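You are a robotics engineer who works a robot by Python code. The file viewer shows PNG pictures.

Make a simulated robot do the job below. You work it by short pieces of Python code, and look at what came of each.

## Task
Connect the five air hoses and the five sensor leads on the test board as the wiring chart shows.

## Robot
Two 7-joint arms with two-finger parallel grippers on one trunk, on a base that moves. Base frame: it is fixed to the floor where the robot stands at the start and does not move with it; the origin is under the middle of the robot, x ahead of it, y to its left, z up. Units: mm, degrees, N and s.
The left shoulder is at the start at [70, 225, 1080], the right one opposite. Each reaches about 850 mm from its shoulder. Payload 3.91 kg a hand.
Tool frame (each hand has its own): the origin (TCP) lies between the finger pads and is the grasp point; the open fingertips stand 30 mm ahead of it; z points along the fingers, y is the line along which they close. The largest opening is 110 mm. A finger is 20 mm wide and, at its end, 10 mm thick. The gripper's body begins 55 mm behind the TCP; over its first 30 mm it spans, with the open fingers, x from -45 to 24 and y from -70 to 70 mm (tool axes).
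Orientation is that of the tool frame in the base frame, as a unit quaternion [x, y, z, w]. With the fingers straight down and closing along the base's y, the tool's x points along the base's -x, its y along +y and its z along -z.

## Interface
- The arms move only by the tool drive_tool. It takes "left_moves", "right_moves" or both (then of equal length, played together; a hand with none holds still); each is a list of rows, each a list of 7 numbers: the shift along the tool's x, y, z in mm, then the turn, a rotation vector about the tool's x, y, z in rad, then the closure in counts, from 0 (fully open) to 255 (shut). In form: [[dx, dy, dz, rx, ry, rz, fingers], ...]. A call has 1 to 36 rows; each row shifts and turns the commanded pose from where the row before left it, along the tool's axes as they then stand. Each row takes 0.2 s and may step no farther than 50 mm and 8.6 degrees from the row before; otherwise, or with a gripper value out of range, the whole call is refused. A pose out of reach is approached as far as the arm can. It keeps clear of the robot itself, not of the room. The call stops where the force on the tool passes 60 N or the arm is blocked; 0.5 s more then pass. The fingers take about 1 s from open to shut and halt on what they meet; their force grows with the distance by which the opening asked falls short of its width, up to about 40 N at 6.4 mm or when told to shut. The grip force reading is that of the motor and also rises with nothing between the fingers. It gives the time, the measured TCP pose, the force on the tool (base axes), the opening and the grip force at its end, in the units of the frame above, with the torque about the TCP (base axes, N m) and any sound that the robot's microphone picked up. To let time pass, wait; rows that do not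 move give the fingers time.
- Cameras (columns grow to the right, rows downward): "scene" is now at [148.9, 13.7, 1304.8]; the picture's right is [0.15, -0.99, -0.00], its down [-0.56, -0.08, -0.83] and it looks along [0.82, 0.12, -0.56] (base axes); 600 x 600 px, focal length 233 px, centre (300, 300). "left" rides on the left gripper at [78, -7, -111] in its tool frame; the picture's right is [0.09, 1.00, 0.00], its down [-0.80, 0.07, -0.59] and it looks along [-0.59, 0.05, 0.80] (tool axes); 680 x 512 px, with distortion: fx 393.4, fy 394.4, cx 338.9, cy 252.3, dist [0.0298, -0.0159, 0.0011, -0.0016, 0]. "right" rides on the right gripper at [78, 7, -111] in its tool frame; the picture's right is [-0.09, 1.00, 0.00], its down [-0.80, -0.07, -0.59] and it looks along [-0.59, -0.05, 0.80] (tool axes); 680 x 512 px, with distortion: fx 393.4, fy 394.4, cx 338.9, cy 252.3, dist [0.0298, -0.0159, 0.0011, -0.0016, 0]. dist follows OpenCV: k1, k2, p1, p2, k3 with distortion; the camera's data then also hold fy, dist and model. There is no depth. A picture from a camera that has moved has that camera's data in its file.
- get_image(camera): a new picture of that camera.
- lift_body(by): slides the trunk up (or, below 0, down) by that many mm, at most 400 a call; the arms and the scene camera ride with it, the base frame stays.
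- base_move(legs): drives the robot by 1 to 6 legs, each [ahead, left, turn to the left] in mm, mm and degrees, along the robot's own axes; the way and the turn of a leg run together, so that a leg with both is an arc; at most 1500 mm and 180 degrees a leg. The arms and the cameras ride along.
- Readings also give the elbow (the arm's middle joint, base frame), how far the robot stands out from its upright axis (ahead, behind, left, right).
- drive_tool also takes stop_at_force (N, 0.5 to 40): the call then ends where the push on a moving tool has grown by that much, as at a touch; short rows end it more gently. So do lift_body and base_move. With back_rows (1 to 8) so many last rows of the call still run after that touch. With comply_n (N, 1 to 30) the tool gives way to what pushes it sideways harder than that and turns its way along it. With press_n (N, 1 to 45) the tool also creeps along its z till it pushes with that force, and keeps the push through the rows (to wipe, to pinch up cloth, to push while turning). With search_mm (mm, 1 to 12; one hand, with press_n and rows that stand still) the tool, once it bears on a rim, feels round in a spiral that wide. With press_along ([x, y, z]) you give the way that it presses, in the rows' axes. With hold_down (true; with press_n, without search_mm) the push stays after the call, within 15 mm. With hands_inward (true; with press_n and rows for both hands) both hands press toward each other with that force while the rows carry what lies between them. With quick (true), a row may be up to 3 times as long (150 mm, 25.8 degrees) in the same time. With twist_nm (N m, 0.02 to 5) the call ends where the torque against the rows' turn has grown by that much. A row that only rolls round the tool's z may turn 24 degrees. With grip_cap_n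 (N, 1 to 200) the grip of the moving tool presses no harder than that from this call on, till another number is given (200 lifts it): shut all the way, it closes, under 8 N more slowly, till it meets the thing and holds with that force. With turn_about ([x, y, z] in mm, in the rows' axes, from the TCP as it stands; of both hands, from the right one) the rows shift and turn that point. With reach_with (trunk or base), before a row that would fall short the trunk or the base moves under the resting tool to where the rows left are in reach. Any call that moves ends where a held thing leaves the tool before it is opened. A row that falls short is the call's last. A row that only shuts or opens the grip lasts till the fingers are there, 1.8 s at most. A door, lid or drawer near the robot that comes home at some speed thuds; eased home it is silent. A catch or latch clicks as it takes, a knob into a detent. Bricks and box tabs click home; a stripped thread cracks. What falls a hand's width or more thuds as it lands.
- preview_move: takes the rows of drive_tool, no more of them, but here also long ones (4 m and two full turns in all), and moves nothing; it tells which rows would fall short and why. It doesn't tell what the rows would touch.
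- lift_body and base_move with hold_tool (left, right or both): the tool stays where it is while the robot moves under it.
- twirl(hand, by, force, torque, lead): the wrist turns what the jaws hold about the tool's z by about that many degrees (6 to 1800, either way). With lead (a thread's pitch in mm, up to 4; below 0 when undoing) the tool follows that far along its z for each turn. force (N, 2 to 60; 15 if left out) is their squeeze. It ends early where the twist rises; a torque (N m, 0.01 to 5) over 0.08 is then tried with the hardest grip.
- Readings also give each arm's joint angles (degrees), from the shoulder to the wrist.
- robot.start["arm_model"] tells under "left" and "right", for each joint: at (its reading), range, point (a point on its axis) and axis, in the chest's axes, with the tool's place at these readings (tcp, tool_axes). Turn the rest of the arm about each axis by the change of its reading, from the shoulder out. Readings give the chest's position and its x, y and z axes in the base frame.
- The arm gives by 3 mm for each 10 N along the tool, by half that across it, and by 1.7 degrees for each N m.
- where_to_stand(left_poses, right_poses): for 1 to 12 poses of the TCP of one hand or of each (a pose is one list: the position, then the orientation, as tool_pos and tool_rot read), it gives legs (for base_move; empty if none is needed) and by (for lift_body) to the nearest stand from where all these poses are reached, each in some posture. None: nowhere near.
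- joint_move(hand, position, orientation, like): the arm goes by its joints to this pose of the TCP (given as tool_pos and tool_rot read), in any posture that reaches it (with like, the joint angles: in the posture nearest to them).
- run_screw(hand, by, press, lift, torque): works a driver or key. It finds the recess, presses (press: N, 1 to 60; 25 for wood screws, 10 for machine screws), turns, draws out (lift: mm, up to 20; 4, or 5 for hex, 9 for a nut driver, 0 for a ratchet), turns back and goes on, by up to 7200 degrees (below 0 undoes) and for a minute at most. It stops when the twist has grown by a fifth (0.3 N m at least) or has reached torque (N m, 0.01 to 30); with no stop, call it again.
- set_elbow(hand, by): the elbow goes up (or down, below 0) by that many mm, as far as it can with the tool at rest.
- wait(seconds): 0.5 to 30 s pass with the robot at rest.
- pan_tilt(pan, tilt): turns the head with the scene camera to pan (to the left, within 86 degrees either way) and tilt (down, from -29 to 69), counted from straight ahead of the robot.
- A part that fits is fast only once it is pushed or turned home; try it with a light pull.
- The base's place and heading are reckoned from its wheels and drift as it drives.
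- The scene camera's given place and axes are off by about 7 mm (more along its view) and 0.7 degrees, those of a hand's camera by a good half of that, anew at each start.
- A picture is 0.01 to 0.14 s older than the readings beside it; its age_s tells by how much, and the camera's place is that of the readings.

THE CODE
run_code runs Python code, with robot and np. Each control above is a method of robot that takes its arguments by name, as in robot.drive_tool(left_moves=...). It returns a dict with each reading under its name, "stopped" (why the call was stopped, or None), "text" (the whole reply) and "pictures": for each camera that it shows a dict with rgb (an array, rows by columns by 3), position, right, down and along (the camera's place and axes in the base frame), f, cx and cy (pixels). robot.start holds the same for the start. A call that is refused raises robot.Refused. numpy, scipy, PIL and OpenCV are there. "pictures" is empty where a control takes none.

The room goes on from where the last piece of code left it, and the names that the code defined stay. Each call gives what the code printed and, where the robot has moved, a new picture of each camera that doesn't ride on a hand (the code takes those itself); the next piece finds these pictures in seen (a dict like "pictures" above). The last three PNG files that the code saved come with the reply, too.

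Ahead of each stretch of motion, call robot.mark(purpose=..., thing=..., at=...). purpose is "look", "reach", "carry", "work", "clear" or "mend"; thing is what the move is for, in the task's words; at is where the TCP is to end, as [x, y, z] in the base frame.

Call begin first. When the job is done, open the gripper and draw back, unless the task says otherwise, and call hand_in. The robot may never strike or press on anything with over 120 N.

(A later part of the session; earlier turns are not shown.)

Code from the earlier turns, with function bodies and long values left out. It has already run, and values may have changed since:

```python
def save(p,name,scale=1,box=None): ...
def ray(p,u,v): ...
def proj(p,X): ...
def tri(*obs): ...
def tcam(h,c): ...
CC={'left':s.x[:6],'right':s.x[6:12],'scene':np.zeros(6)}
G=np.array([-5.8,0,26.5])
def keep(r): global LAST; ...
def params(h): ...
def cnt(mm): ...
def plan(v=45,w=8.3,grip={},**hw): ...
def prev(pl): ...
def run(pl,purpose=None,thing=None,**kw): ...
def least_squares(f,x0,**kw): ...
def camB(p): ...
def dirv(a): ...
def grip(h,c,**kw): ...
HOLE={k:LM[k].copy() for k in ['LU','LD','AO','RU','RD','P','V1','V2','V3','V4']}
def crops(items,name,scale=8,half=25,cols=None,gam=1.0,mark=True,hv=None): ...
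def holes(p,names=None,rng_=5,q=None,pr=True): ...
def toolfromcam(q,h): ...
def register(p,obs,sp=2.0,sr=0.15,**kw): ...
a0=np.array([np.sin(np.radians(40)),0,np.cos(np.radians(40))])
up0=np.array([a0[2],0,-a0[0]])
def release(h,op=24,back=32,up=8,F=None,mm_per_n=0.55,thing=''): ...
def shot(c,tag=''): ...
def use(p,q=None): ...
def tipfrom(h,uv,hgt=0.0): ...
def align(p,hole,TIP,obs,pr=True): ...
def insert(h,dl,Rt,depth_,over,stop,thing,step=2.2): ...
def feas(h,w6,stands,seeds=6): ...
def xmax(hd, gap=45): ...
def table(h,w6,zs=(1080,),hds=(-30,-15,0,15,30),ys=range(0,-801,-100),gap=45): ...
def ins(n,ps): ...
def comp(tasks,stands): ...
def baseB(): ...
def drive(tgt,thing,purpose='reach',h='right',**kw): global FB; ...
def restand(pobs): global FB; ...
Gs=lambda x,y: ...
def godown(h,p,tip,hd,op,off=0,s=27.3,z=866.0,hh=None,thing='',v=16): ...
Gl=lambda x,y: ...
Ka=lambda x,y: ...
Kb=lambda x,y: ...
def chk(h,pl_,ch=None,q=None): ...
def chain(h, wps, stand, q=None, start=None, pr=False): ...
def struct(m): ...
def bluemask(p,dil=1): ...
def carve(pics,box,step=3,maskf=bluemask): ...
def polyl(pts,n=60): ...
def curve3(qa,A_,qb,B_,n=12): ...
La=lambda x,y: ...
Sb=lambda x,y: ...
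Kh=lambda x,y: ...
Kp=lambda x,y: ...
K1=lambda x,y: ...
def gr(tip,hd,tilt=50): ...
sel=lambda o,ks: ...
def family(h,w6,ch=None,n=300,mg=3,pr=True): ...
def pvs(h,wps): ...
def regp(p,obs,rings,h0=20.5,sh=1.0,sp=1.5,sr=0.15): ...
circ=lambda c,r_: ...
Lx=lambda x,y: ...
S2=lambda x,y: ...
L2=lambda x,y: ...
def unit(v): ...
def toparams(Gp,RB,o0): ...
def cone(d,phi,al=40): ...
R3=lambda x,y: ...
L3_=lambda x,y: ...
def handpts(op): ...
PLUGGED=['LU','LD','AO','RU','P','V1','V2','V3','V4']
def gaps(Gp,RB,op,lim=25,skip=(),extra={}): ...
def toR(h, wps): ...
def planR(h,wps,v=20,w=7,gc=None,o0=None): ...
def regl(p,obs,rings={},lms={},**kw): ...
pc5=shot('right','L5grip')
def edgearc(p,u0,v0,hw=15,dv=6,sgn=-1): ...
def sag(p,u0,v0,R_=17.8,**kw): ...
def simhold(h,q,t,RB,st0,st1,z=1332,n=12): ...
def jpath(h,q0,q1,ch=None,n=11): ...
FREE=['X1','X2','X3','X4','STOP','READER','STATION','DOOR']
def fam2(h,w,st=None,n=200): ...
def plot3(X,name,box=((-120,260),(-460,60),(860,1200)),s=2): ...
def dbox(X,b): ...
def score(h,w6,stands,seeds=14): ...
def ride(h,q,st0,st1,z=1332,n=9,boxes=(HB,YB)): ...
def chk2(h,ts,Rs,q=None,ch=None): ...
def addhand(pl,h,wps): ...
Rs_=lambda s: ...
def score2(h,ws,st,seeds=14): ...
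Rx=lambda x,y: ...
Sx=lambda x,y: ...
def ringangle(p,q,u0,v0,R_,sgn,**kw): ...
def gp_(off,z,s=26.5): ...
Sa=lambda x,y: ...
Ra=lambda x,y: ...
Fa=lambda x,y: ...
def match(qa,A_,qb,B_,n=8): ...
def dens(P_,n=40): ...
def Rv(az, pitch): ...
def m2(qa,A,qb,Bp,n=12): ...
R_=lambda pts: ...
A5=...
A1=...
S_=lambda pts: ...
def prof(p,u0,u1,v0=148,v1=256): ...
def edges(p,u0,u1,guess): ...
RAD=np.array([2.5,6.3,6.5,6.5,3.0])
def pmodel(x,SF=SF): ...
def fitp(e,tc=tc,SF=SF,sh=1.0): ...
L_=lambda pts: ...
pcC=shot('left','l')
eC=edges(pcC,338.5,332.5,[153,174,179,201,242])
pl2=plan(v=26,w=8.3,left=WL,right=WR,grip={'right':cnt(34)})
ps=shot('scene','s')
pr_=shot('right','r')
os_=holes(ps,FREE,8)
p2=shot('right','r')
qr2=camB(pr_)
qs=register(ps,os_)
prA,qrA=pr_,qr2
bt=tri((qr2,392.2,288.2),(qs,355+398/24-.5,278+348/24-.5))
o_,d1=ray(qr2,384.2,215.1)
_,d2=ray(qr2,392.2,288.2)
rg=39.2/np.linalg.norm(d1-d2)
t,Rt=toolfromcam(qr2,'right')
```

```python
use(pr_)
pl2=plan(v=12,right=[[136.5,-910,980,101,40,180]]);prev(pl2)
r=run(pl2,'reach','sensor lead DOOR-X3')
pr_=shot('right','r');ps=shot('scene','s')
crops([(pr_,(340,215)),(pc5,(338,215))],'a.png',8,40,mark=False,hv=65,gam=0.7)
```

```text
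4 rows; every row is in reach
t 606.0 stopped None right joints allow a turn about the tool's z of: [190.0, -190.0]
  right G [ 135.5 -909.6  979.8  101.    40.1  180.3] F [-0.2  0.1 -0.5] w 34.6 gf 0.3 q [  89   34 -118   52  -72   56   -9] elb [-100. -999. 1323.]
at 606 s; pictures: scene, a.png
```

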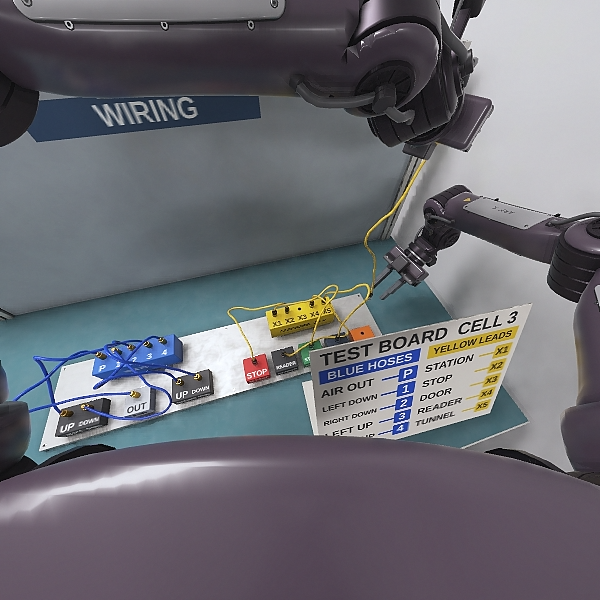

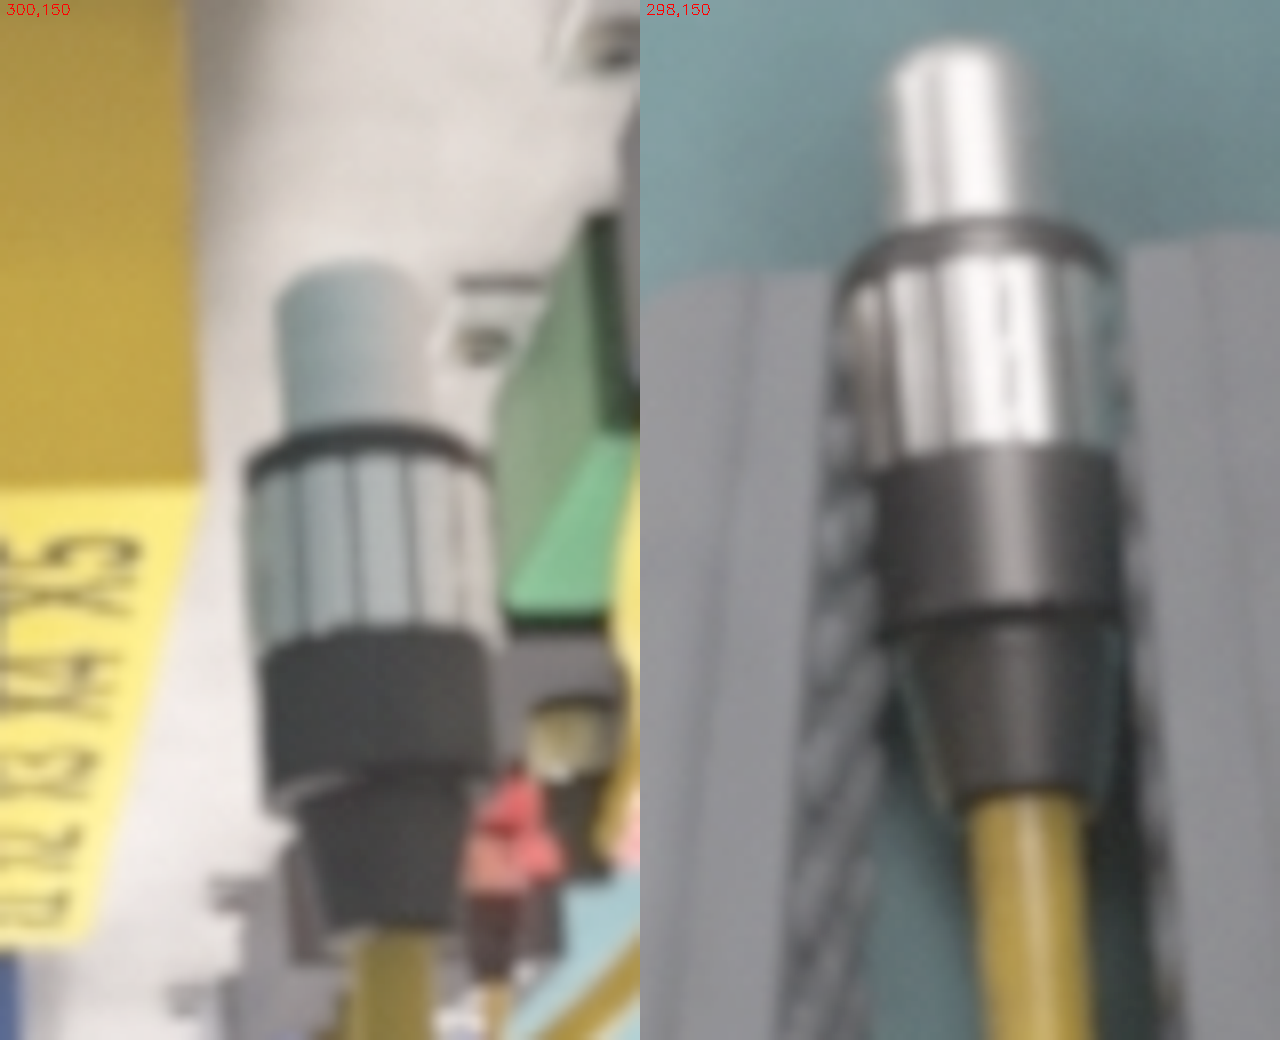

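```python
qrB=camB(pr_)
tipW=tri((qrA,385.6,215.1),(qrB,343.0,182.0));bootW=tri((qrA,392.2,288.2),(qrB,348.6,266.0));print(tipW,bootW)
t,Rt=toolfromcam(qrB,'right')
for X in(tipW[0],bootW[0]):
    c=Rt.T@(X-t)-G;print('s %.1f hgt %.1f y %.1f'%(c@a0,c@up0,c[1]))
tcR=tcam('right',CC['right'])
e5=edges(pc5,337,343,[154.5,176.6,181.1,205.1,248.9]);print(e5);e5[0]=154.5
def edges2(p,u0,u1,guess,v0,v1):
    vs,c=prof(p,u0,u1,v0,v1);d=np.linalg.norm(np.diff(c,axis=0),axis=1);out=[]
    for g_ in guess:
        i0=int(g_-vs[0]);i=i0-2+int(np.argmax(d[i0-2:i0+2]));w=d[i-1:i+2]-0.5*d[i-1:i+2].min();out.append(vs[0]+0.5+w@np.arange(i-1,i+2)/w.sum())
    return np.array(out)
eH=edges2(pr_,343,349,[182,202.3,206,228,266],175,275);print(eH)
SFR=np.array([tipfrom('right',(340,v),r_)[1] for v,r_ in zip(e5,RAD)]);print(SFR)
for pit in(-8,-4,0,4,8):
    f=lambda x:(proj(tcR,pmodel([x[0],x[1],np.radians(pit)],SFR)[3])[:,1]-eH)
    s_=least_squares(f,[0,-20]);print(pit,s_.x.round(1),s_.fun.round(2))
print(sag(pr_,345.5,eH[1],R_=15,hw=11),'|',sag(pc5,341,e5[1],R_=17.5,hw=13))
print(sag(pr_,346.5,eH[3],R_=15.3,hw=11),'|',sag(pc5,342.5,e5[3],R_=17.5,hw=12))
```

```text
(array([ 133.64, -897.29,  958.39]), [0.7, 0.7]) (array([ 132.95, -894.55,  994.62]), [0.5, 0.5])
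s 21.0 hgt -12.1 y -0.0
s -15.3 hgt -15.0 y 0.3
[155.57 176.27 181.72 204.7  249.7 ]
[182.26 202.24 206.6  227.46 265.77]
[ 26.77  15.76  13.45   4.24 -12.19]
-8 [ -4.4 -15. ] [ 1.49 -0.63 -0.35 -1.34  0.89]
-4 [ -2.9 -19.7] [ 0.74 -0.38 -0.   -0.85  0.53]
0 [ -1.5 -23.8] [ 0.04 -0.12  0.34 -0.4   0.14]
4 [ -0.3 -27.1] [-0.61  0.14  0.68  0.03 -0.26]
8 [  0.8 -29.8] [-1.23  0.41  1.02  0.44 -0.67]
centre v 208.1 slope -0.025 angle 23.2 rms 0.14 | centre v 184.2 slope -0.014 angle 27.3 rms 0.15
centre v 231.5 slope -0.067 angle 15.2 rms 0.17 | centre v 210.1 slope -0.051 angle 18.4 rms 0.16
at 606 s; pictures: none, as the robot has not moved
```

```python
use(pr_);p0=params('right');gp=p0[:3]+25*dirv(p0[3])+[0,0,1.6]
pl2=plan(v=10,right=[[*gp,101,40,180]],grip={'right':cnt(26)})
r=run(pl2,'reach','sensor lead DOOR-X3')
pr_=shot('right','r')
crops([(pr_,(338,205)),(pc5,(338,205))],'a.png',7,45,mark=False,hv=65,gam=0.7)
```

```text
t 607.2 stopped None right joints allow a turn about the tool's z of: [180.0, -200.0]
  right G [ 131.1 -886.4  981.8  101.8   40.3  180.4] F [ 0. -1.  0.] w 25.7 gf 0.2 q [  88   36 -113   59  -72   51   -5] elb [ -108. -1008.  1321.]
at 607 s; pictures: scene, a.png
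```

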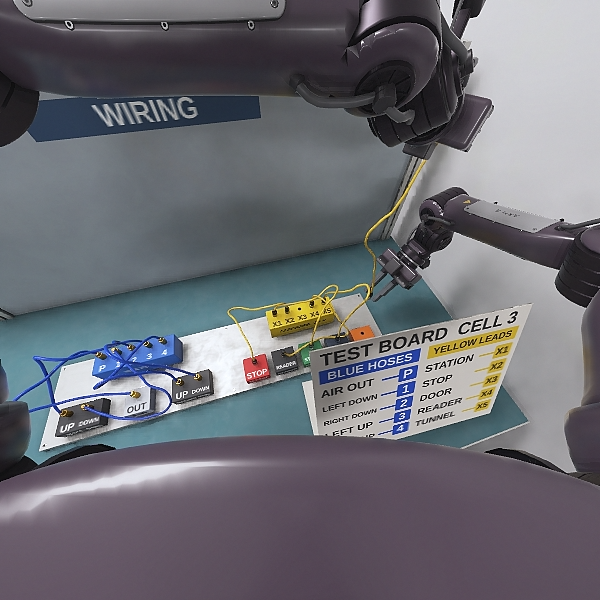

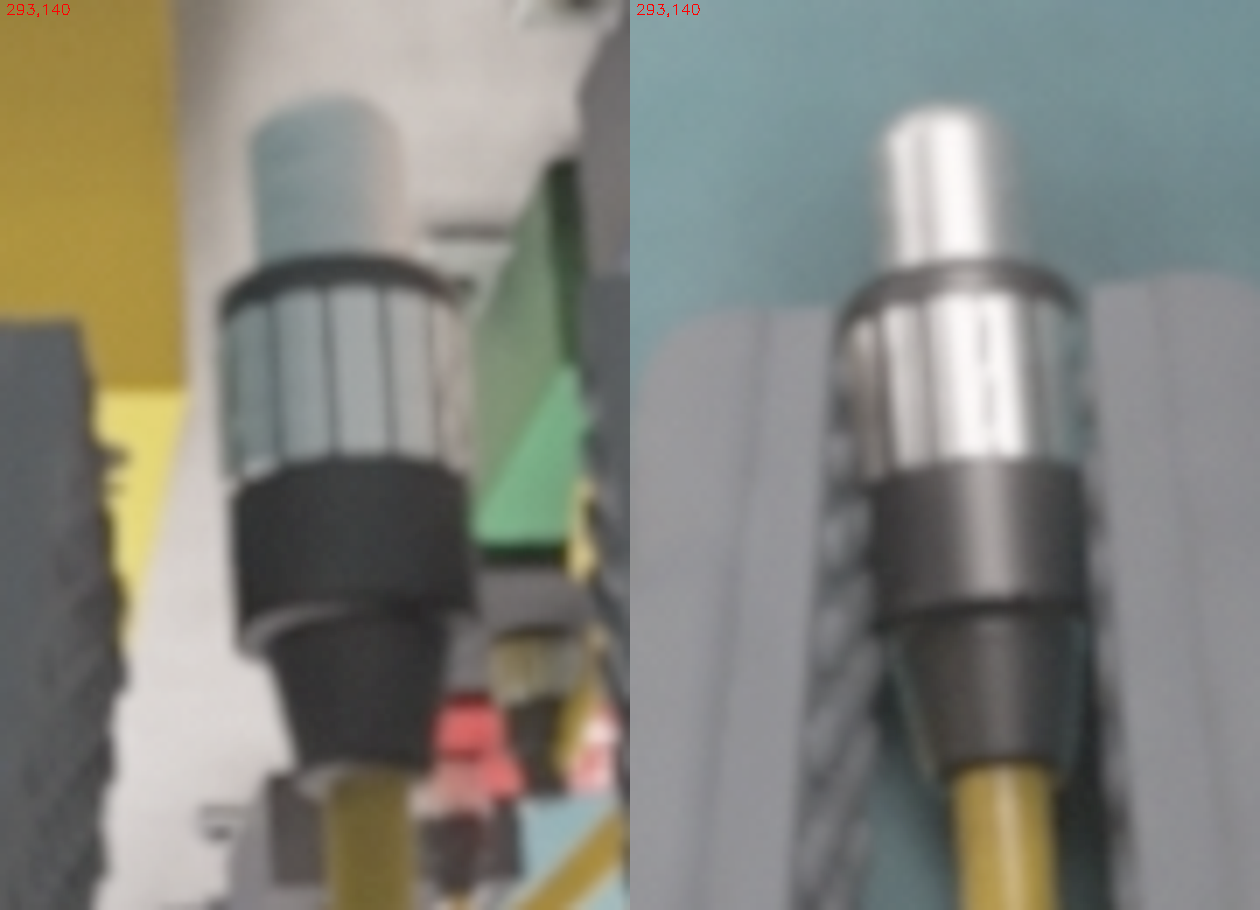

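```python
grip('right',255)
pcD=shot('right','r')
crops([(pcD,(338,205)),(pc5,(338,205))],'a.png',7,45,mark=False,hv=65,gam=0.7)
eD=edges(pcD,337,343,[153.5,175.6,180.6,204.5,249.5]);print(eD,e5)
for pit in(-4,0,4):
    f=lambda x:(proj(tcR,pmodel([x[0],x[1],np.radians(pit)],SFR)[3])[:,1]-eD)
    s_=least_squares(f,[0,0]);print(pit,s_.x.round(1),s_.fun.round(2))
print(sag(pcD,341,eD[1],R_=17.7,hw=13),'|',sag(pcD,342.5,eD[3],R_=17.7,hw=12))
```

```text
t 608.0 stopped None right joints allow a turn about the tool's z of: [180.0, -200.0]
  right G [ 131.1 -886.7  981.6  101.    40.   179.6] F [ 0.   0.  -0.4] w 12.3 gf 39.9 q [  88   37 -113   60  -71   50   -5] elb [ -112. -1010.  1321.]
[153.69 176.27 181.42 205.17 248.85] [154.5  176.27 181.72 204.7  249.7 ]
-4 [-1.7  4.5] [ 1.45 -0.56 -0.38 -1.35  0.9 ]
0 [-0.1  0.4] [ 0.58 -0.26  0.03 -0.78  0.46]
4 [ 1.4 -3.1] [-0.24  0.05  0.44 -0.24 -0.01]
centre v 184.2 slope -0.031 angle 27.5 rms 0.17 | centre v 209.2 slope -0.051 angle 13.6 rms 0.28
at 608 s; pictures: scene, a.png
```

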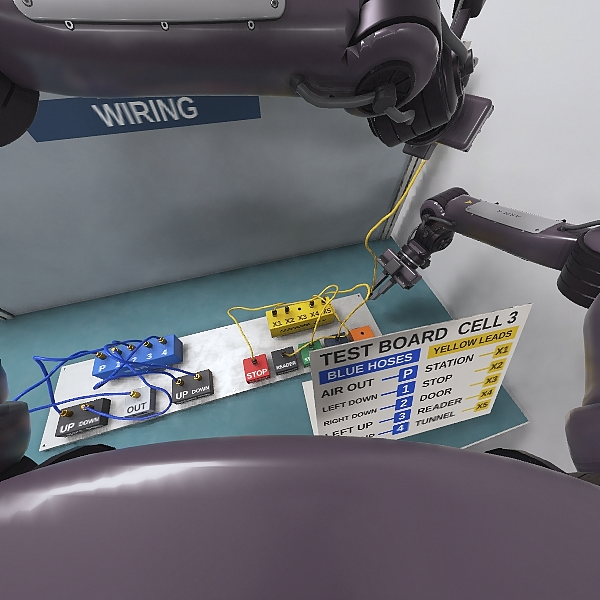

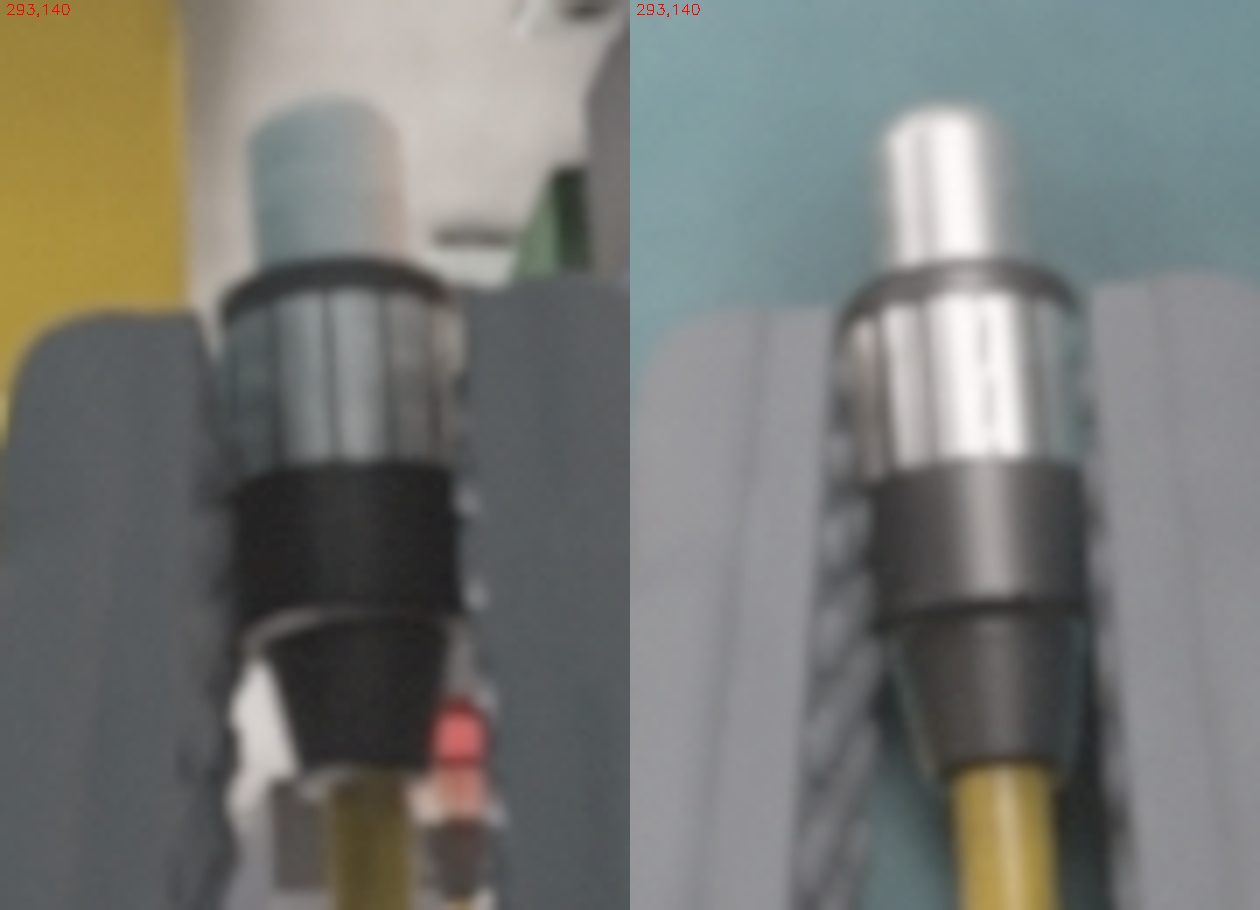

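```python
hov=HOLE['DOOR']+[0,0,37]
pl2=plan(v=16,w=5,left=[[185,-905,1305,-56,64,0],[195,-885,1262,-54,60,0]],right=[[82,-861,962,113,40,180],[*hov,120,40,180]]);prev(pl2)
for hh in pl2:
    p_=pl2[hh];chk2(hh,p_['ts'],p_['Rs'])
pl2={'right':pl2['right'],'left':pl2['left']}
r=run(pl2,'carry','sensor lead DOOR-X3')
pr_=shot('right','r');ps=shot('scene','s');o=holes(pr_,FREE,8)
crops([(pr_,(338,185)),(pcD,(338,185))],'a.png',6,55,mark=False,hv=75,gam=0.7);crops([(ps,(370,270))],'b.png',6,90,mark=False);save(pr_,'c.png',1.5)
```

```text
9 rows; every row is in reach
left chart 169 hoses 220 err 0 qmin [114.   4. -99.  89. -44. -24. -43.] qmax [124.  10. -97.  95. -41. -18. -39.] end [114.  10. -99.  95. -44. -24. -43.]
right chart 33 hoses 480 err 0 qmin [  88.   36. -119.   58.  -71.   47.  -13.] qmax [  89.   37. -114.   71.  -68.   51.   -5.] end [  88.   36. -119.   71.  -68.   47.  -13.]
t 610.9 stopped None left joints allow a turn about the tool's z of: [150.0, -300.0] right joints allow a turn about the tool's z of: [190.0, -180.0]
  right G [  55.9 -845.2  938.7  120.1   39.8  180.5] F [ 0.4  0.1 -0.6] w 12.3 gf 40.3 q [  86   37 -116   72  -71   44  -14] elb [ -117. -1009.  1307.]
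  left G [ 194.5 -886.6 1261.1  -54.    60.2   -0.2] F [ 0.3  0.9 -0.5] w 12.1 gf 40.1 q [ 119    8 -104   96  -41  -21  -38] elb [  87. -400. 1477.]
X3 [ 8.  -6.2] 0.17 0.26 | DOOR [-1.3  1.3] 0.34 0.77 |
at 611 s; pictures: scene, a.png, b.png, c.png
```

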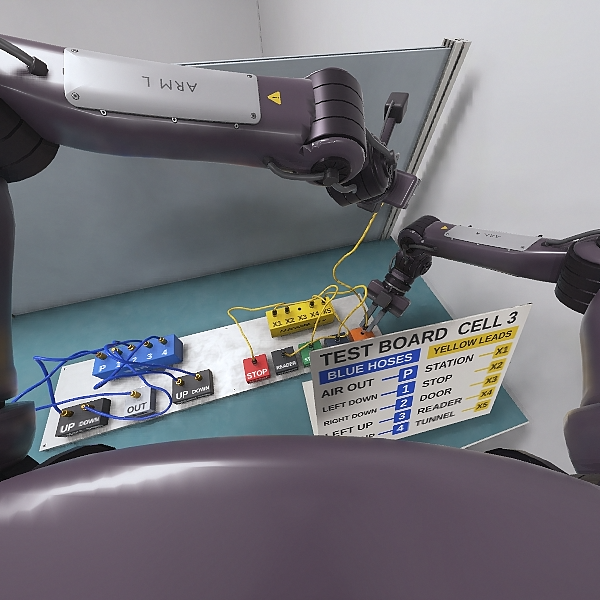

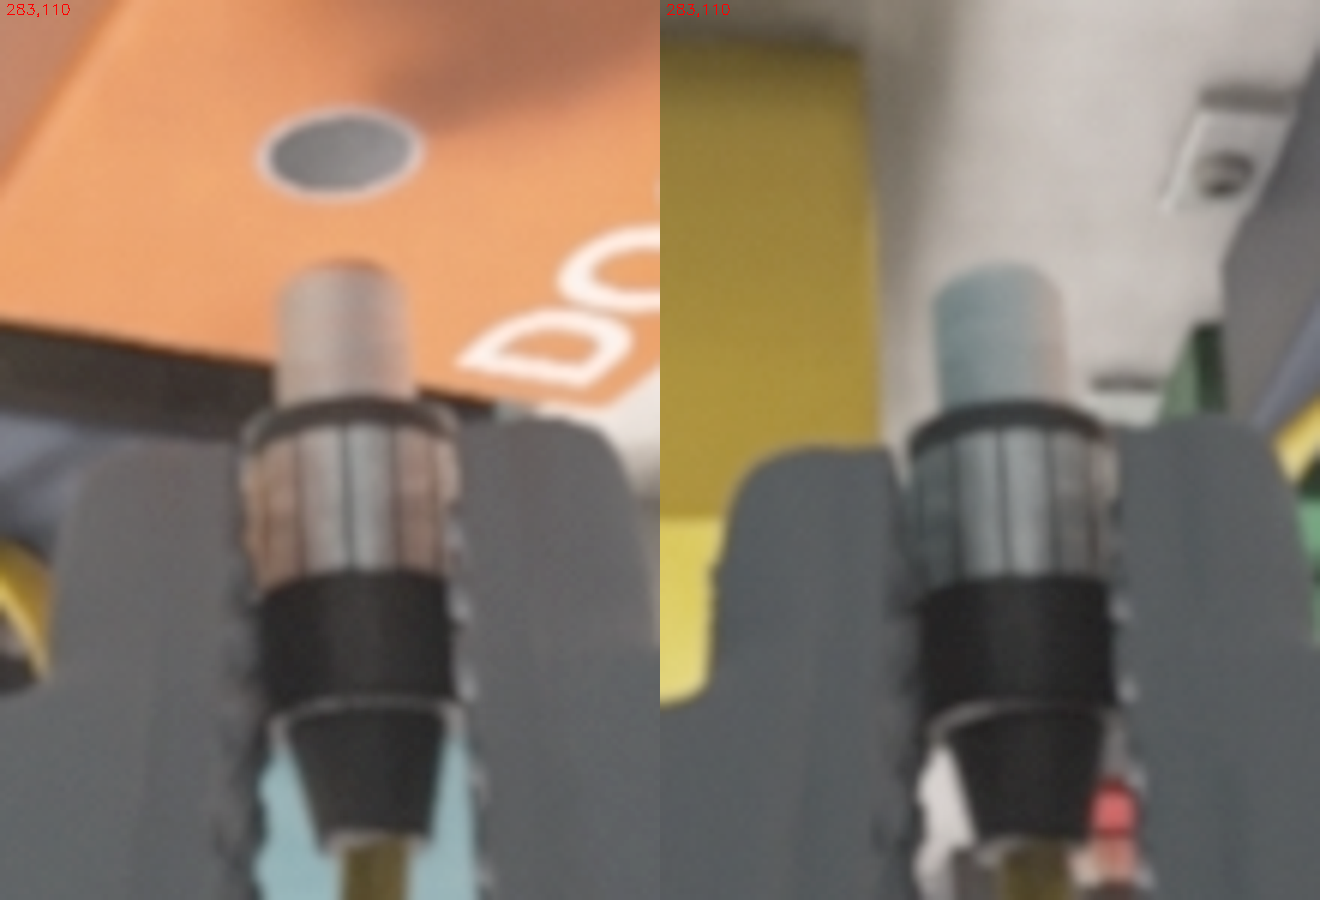

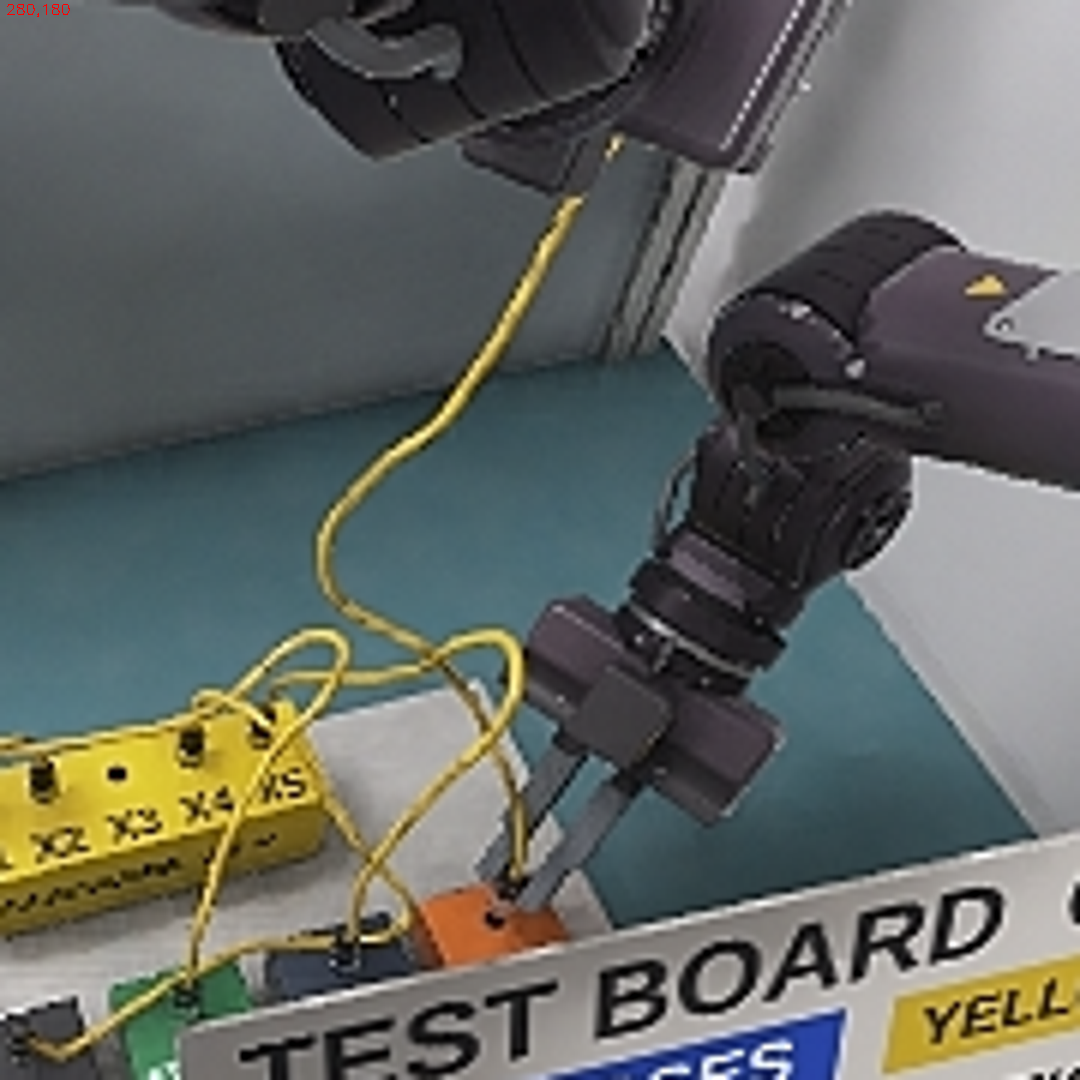

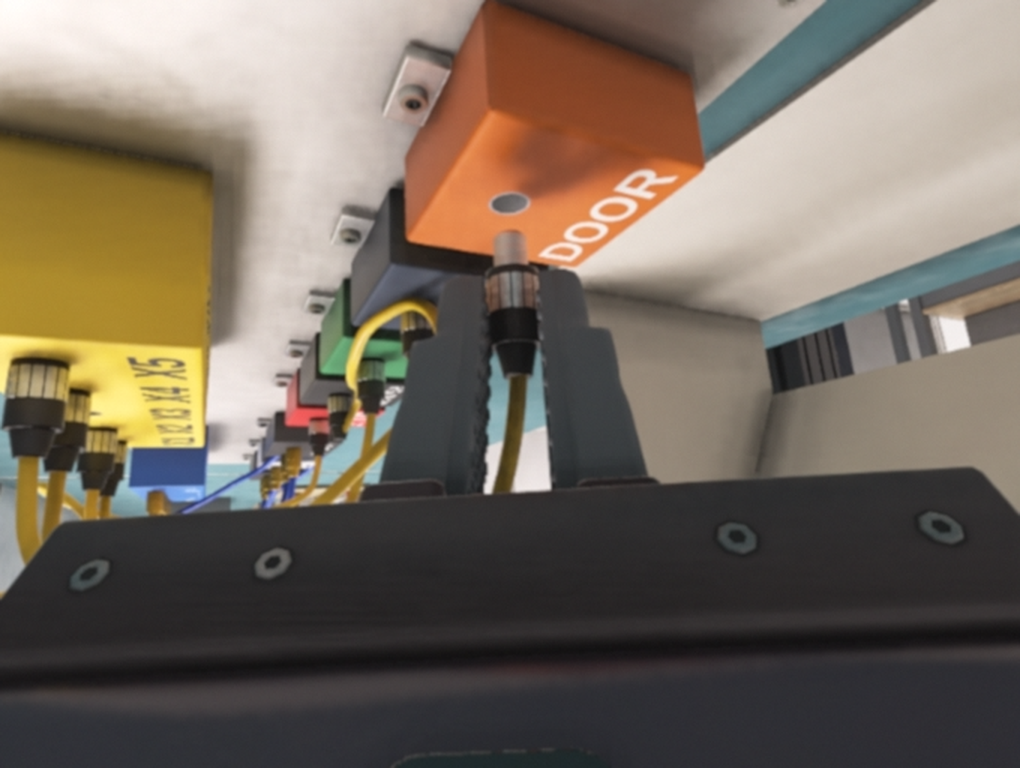

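```python
TIP,s=tipfrom('right',(339.0,153.4),0.6);print(s)
dl,t,Rt=align(pr_,'DOOR',TIP,sel(o,['DOOR']))
r=insert('right',dl,Rt,12,10.5,22,'sensor lead DOOR-X3',step=2.6)
pb=shot('right','r')
crops([(pb,(338,190))],'a.png',6,90,gam=0.8,mark=False,hv=70)
```

```text
28.277344789454915
reg shift [ 0.57 -0.14 -0.68] [-0.03  0.02  0.01] res [-0. -0.]
delta [-0.19 -0.39 -7.82] axis [-0.   -0.01 -1.  ]
t 614.2 stopped stopped in row 12 (right hand): the force on the tool changed by as much as was asked; the commanded pose now lies on the row's line, as far along as the tool got right joints allow a turn about the tool's z of: [190.0, -180.0] heard: snap stopped in row 12 (right hand): the force on the tool changed by as much as was asked; the commanded pose now lies on the row's line, as far along as the tool got
  right G [  55.2 -845.1  917.1  120.5   40.8  180.5] F [-3.2 -0.2  2.8] w 12.3 gf 39.9 q [  84   34 -118   67  -70   46  -16] elb [-106. -999. 1297.]
at 614 s; pictures: scene, a.png
```

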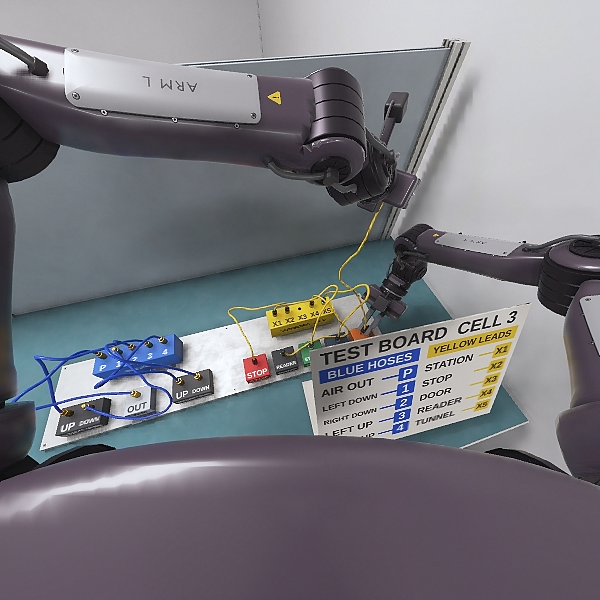

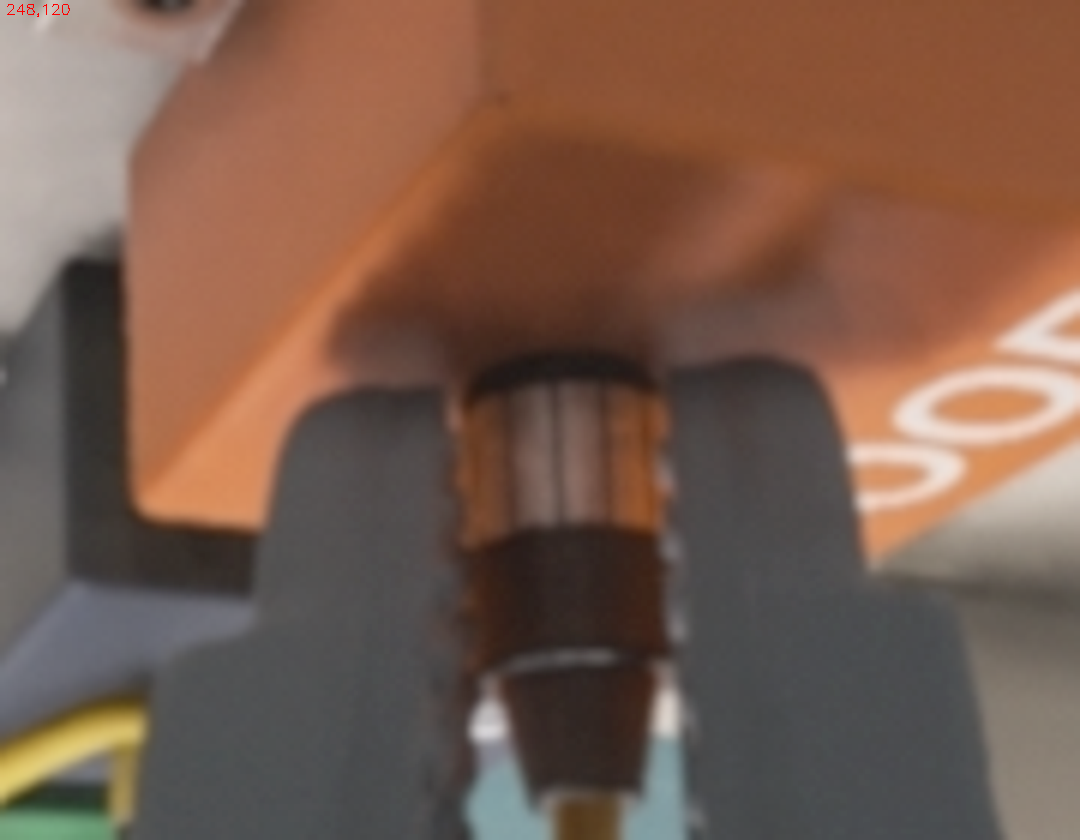

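```python
r=release('right',24,42,14,thing='sensor lead DOOR-X3')
PLUGGED.append('DOOR');FREE.remove('DOOR')
WL=[([250,-835,1170],Rv(-34,34)),([255,-745,1075],Rv(-4,0)),([232,-682,1005],Rv(17,-27))]
plL=planR('left',WL,v=22,w=7.5,o0=[-163,27,-180])
pl2=addhand(plL,'right',[[130,-935,975,102,40,180],[150,-950,1040,96,40,175]]);prev(pl2)
for hh in pl2:
    p_=pl2[hh];chk2(hh,p_['ts'],p_['Rs'])
p_=pl2['left']
for t_,R__ in list(zip(p_['ts'],p_['Rs'].as_matrix()))[::2]: print((t_+R__@G).round(0),gaps(t_+R__@G,R__,13,50,extra={'sta':A1,'tun':A5}))
pr_=shot('right','r');save(pr_,'c.png',1.5)
```

```text
t 616.9 stopped None right joints allow a turn about the tool's z of: [200.0, -170.0]
  right G [  77.6 -882.2  932.4  120.3   40.2  180.3] F [ 0.1  0.5 -0.6] w 24.5 gf 0.1 q [  86   30 -124   57  -73   54  -24] elb [ -87. -982. 1308.]
17 rows; every row is in reach
left chart 165 hoses 177 err 0 qmin [  94.  -16. -138.   28.  -81.  -21.  -39.] qmax [ 118.    9. -102.   95.  -40.   68.  -12.] end [  94.   -8. -138.   33.  -69.   68.  -12.]
right chart 38 hoses 510 err 0 qmin [  86.   28. -132.   45.  -73.   55.  -24.] qmax [  99.   32. -125.   55.  -69.   70.  -10.] end [  99.   32. -132.   49.  -69.   70.  -10.]
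[ 196. -886. 1261.] 
[ 215. -874. 1235.] 
[ 239. -855. 1201.] 
[ 251. -830. 1164.] 
[ 253. -802. 1131.] 
[ 255. -771. 1101.] 
[ 255. -741. 1071.] 
[ 248. -714. 1041.] cam/wall 50
[ 236. -688. 1012.] cam/wall 39
at 617 s; pictures: scene, c.png
```

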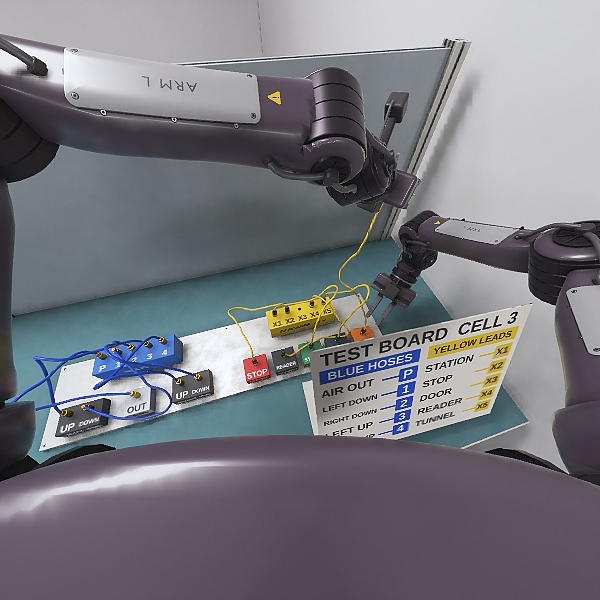

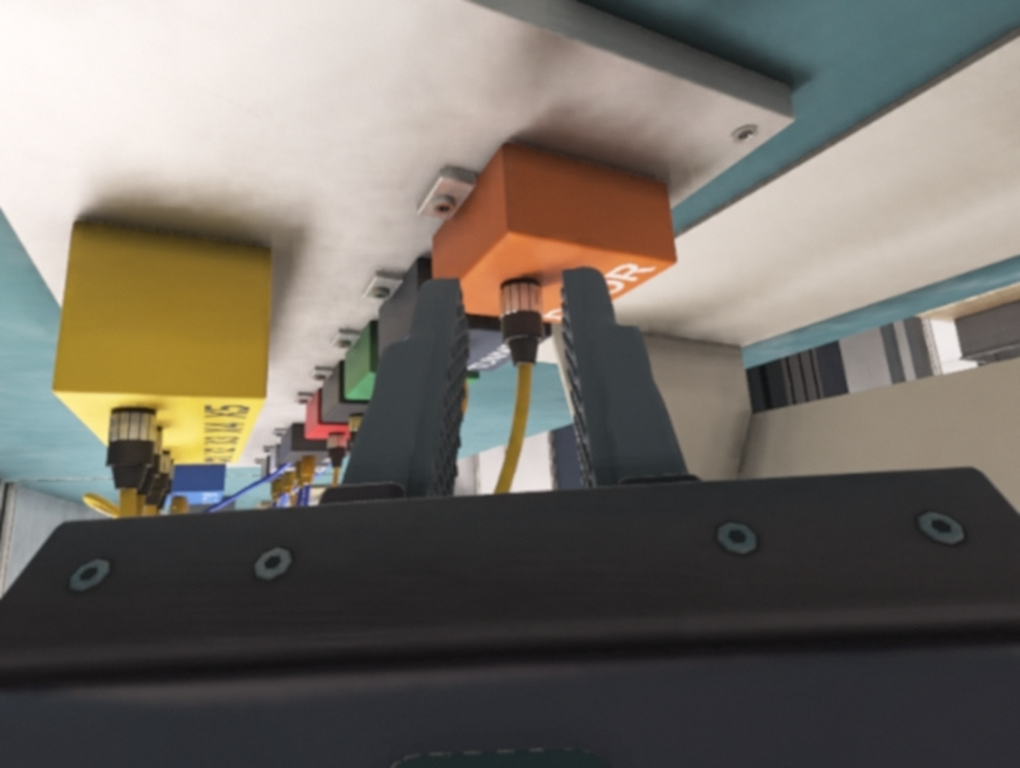

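```python
plL=planR('left',WL,v=22,w=7.5,o0=[-163,27,-180])
pl2=addhand(plL,'right',[[125,-935,975,104,40,180],[150,-945,1085,98,38,180]])
r=run(pl2,'carry','sensor lead DOOR-X3')
pa=shot('left','l');ps=shot('scene','s');pr_=shot('right','r')
save(pa,'a.png',1.5);crops([(ps,(320,300))],'b.png',7,85,mark=False,hv=65);save(pr_,'c.png',1.5)
```

```text
t 621.5 stopped None left joints allow a turn about the tool's z of: [190.0, -200.0] right joints allow a turn about the tool's z of: [180.0, -190.0]
  left G [ 230.4 -679.  1005.2 -163.2   27.  -180.4] F [-0.6  0.4  0.1] w 12.1 gf 39.9 q [  95   -5 -134   37  -70   64  -12] elb [  97. -475. 1347.]
  right G [ 149.9 -945.  1086.2   98.    37.8  180.4] F [-0.3 -0.2 -0.6] w 24.5 gf 0.0 q [ 107   33 -133   56  -73   68   -5] elb [ -110. -1001.  1402.]
at 622 s; pictures: scene, a.png, b.png, c.png
```

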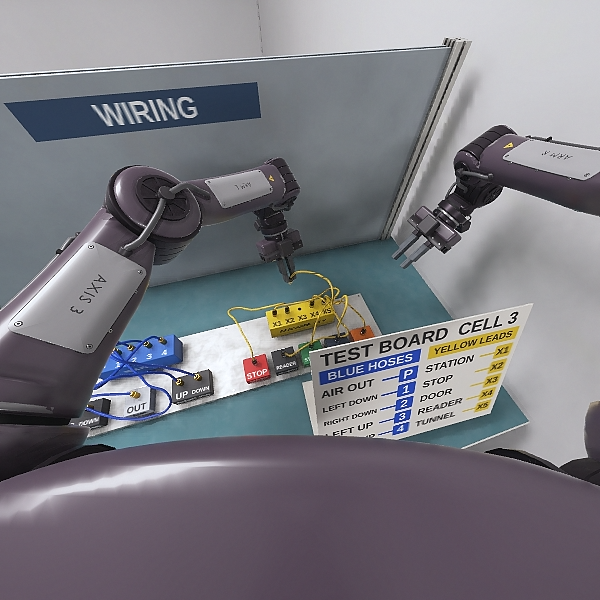

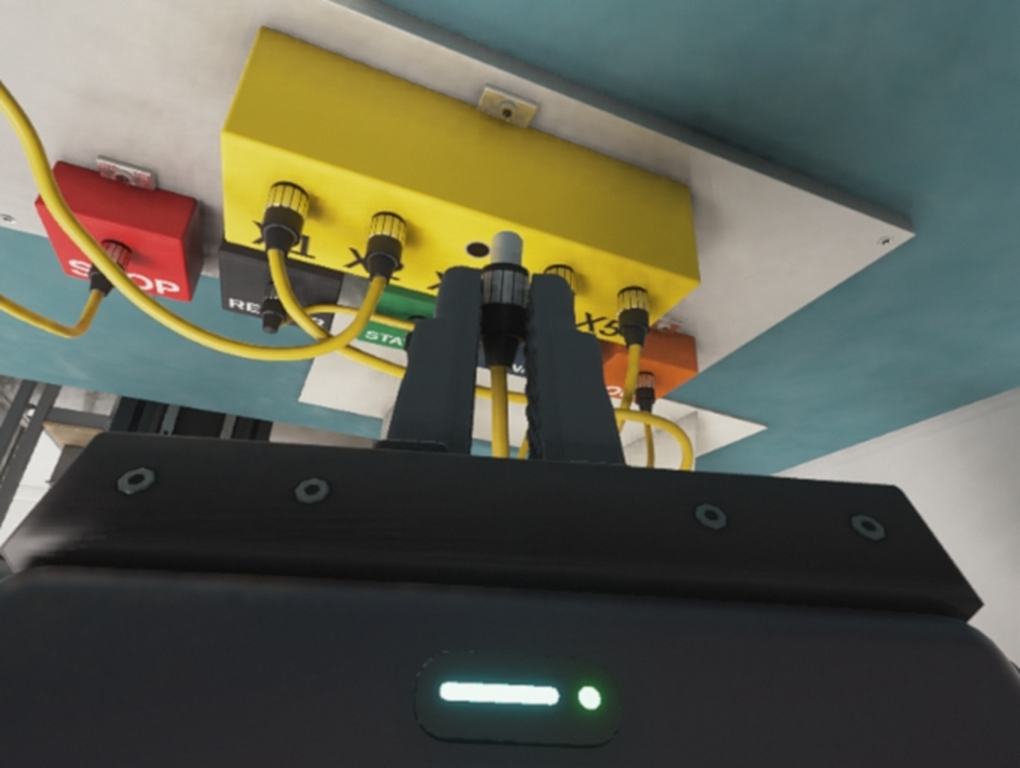

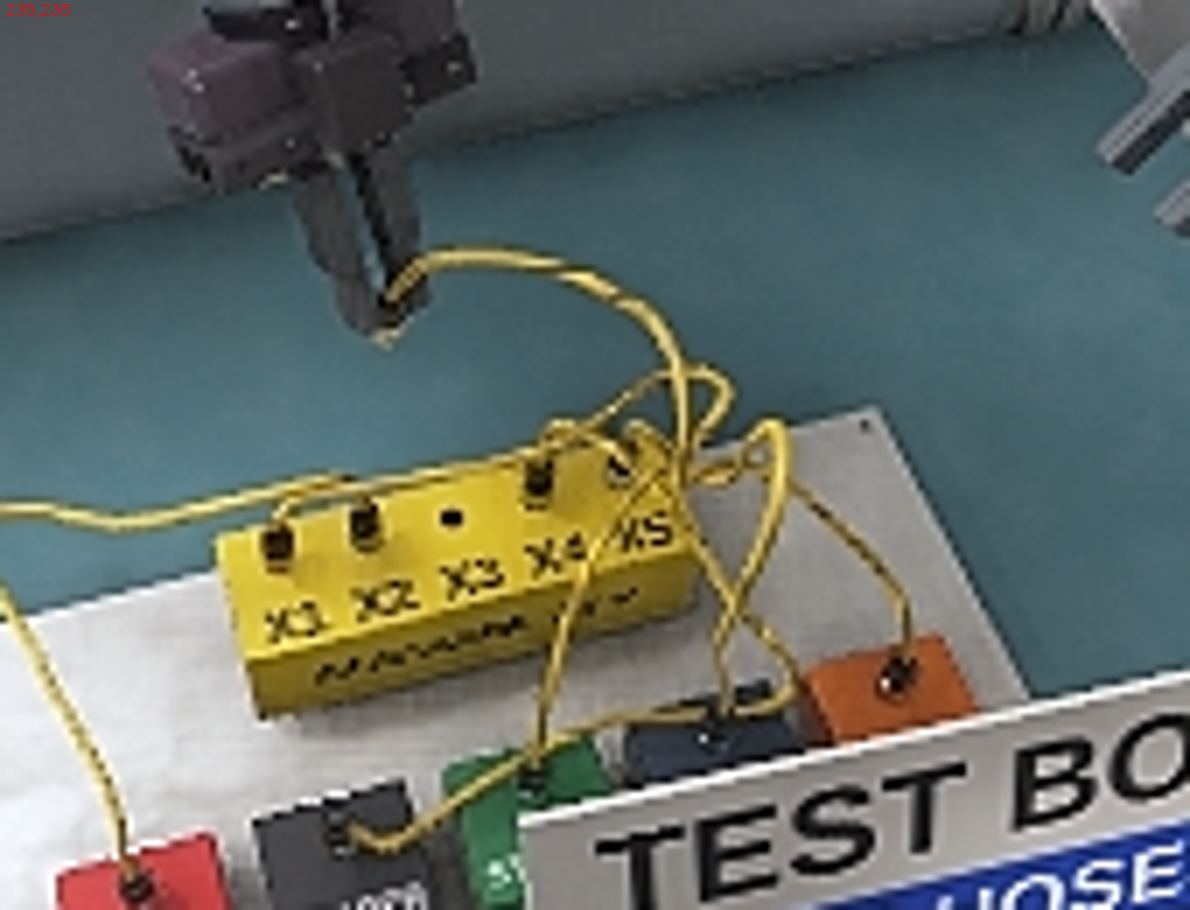

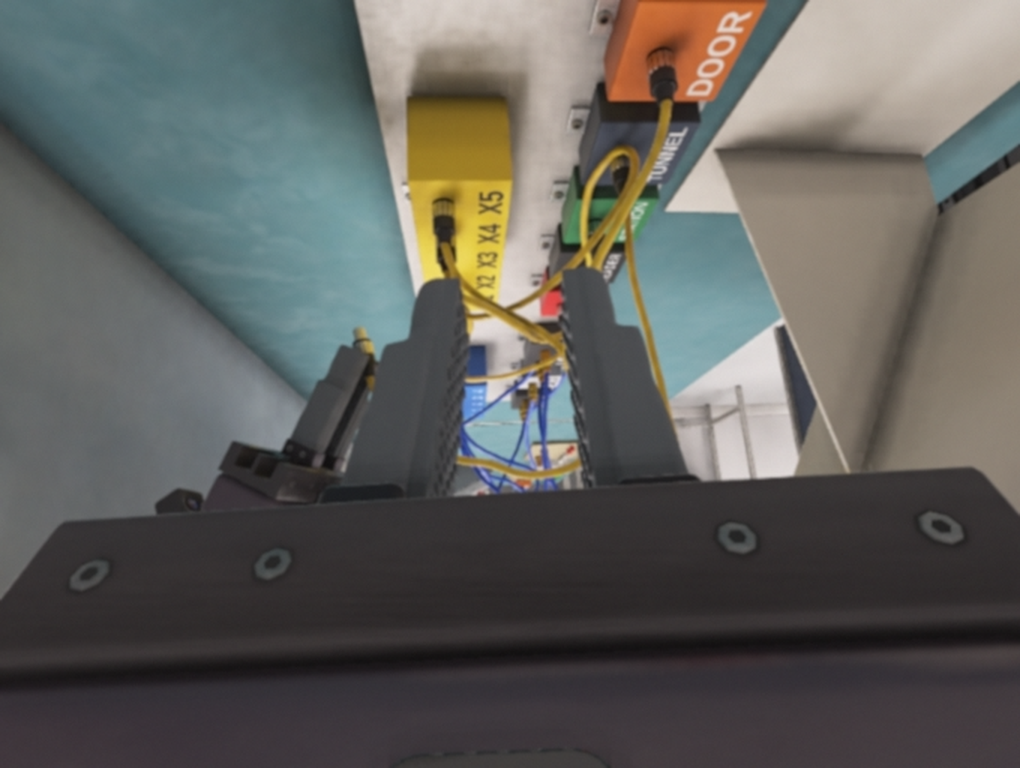

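```python
o=holes(pa,['X3'],8);q_=register(pa,o) if o else camB(pa);use(pa,q_)
pl2=planR('left',[([203,-677,976],Rv(21,-38.5)),(HOLE['X3']+[0,0,37],Rv(21,-40))],v=13,o0=[-159,40,-180]);prev(pl2)
r=run(pl2,'carry','sensor lead DOOR-X3')
pa=shot('left','l');o=holes(pa,FREE,8)
crops([(pa,(338,190)),(pcC,(338,190))],'a.png',6,55,gam=0.7,mark=False,hv=75)
eN=edges(pa,338.5,332.5,[154,175,180,202,244]);print(eC,eN)
```

```text
X3 [ 0.1 -1.2] 1.02 0.74 | 
reg shift [-0.21  1.03 -0.09] [-0.01  0.02  0.01] res [-0. -0.]
7 rows; every row is in reach
t 623.5 stopped None left joints allow a turn about the tool's z of: [210.0, -190.0]
  left G [ 170.7 -688.8  967.3 -158.9   39.8 -179.6] F [ 0.1  0.8 -0.6] w 12.1 gf 39.7 q [  87    1 -123   43  -68   61   -8] elb [ 110. -445. 1313.]
X3 [-0.3 -1.6] 0.73 0.72 | 
[155.   175.17 180.27 201.65 243.91] [154.36 174.66 179.76 201.49 243.35]
at 624 s; pictures: scene, a.png
```

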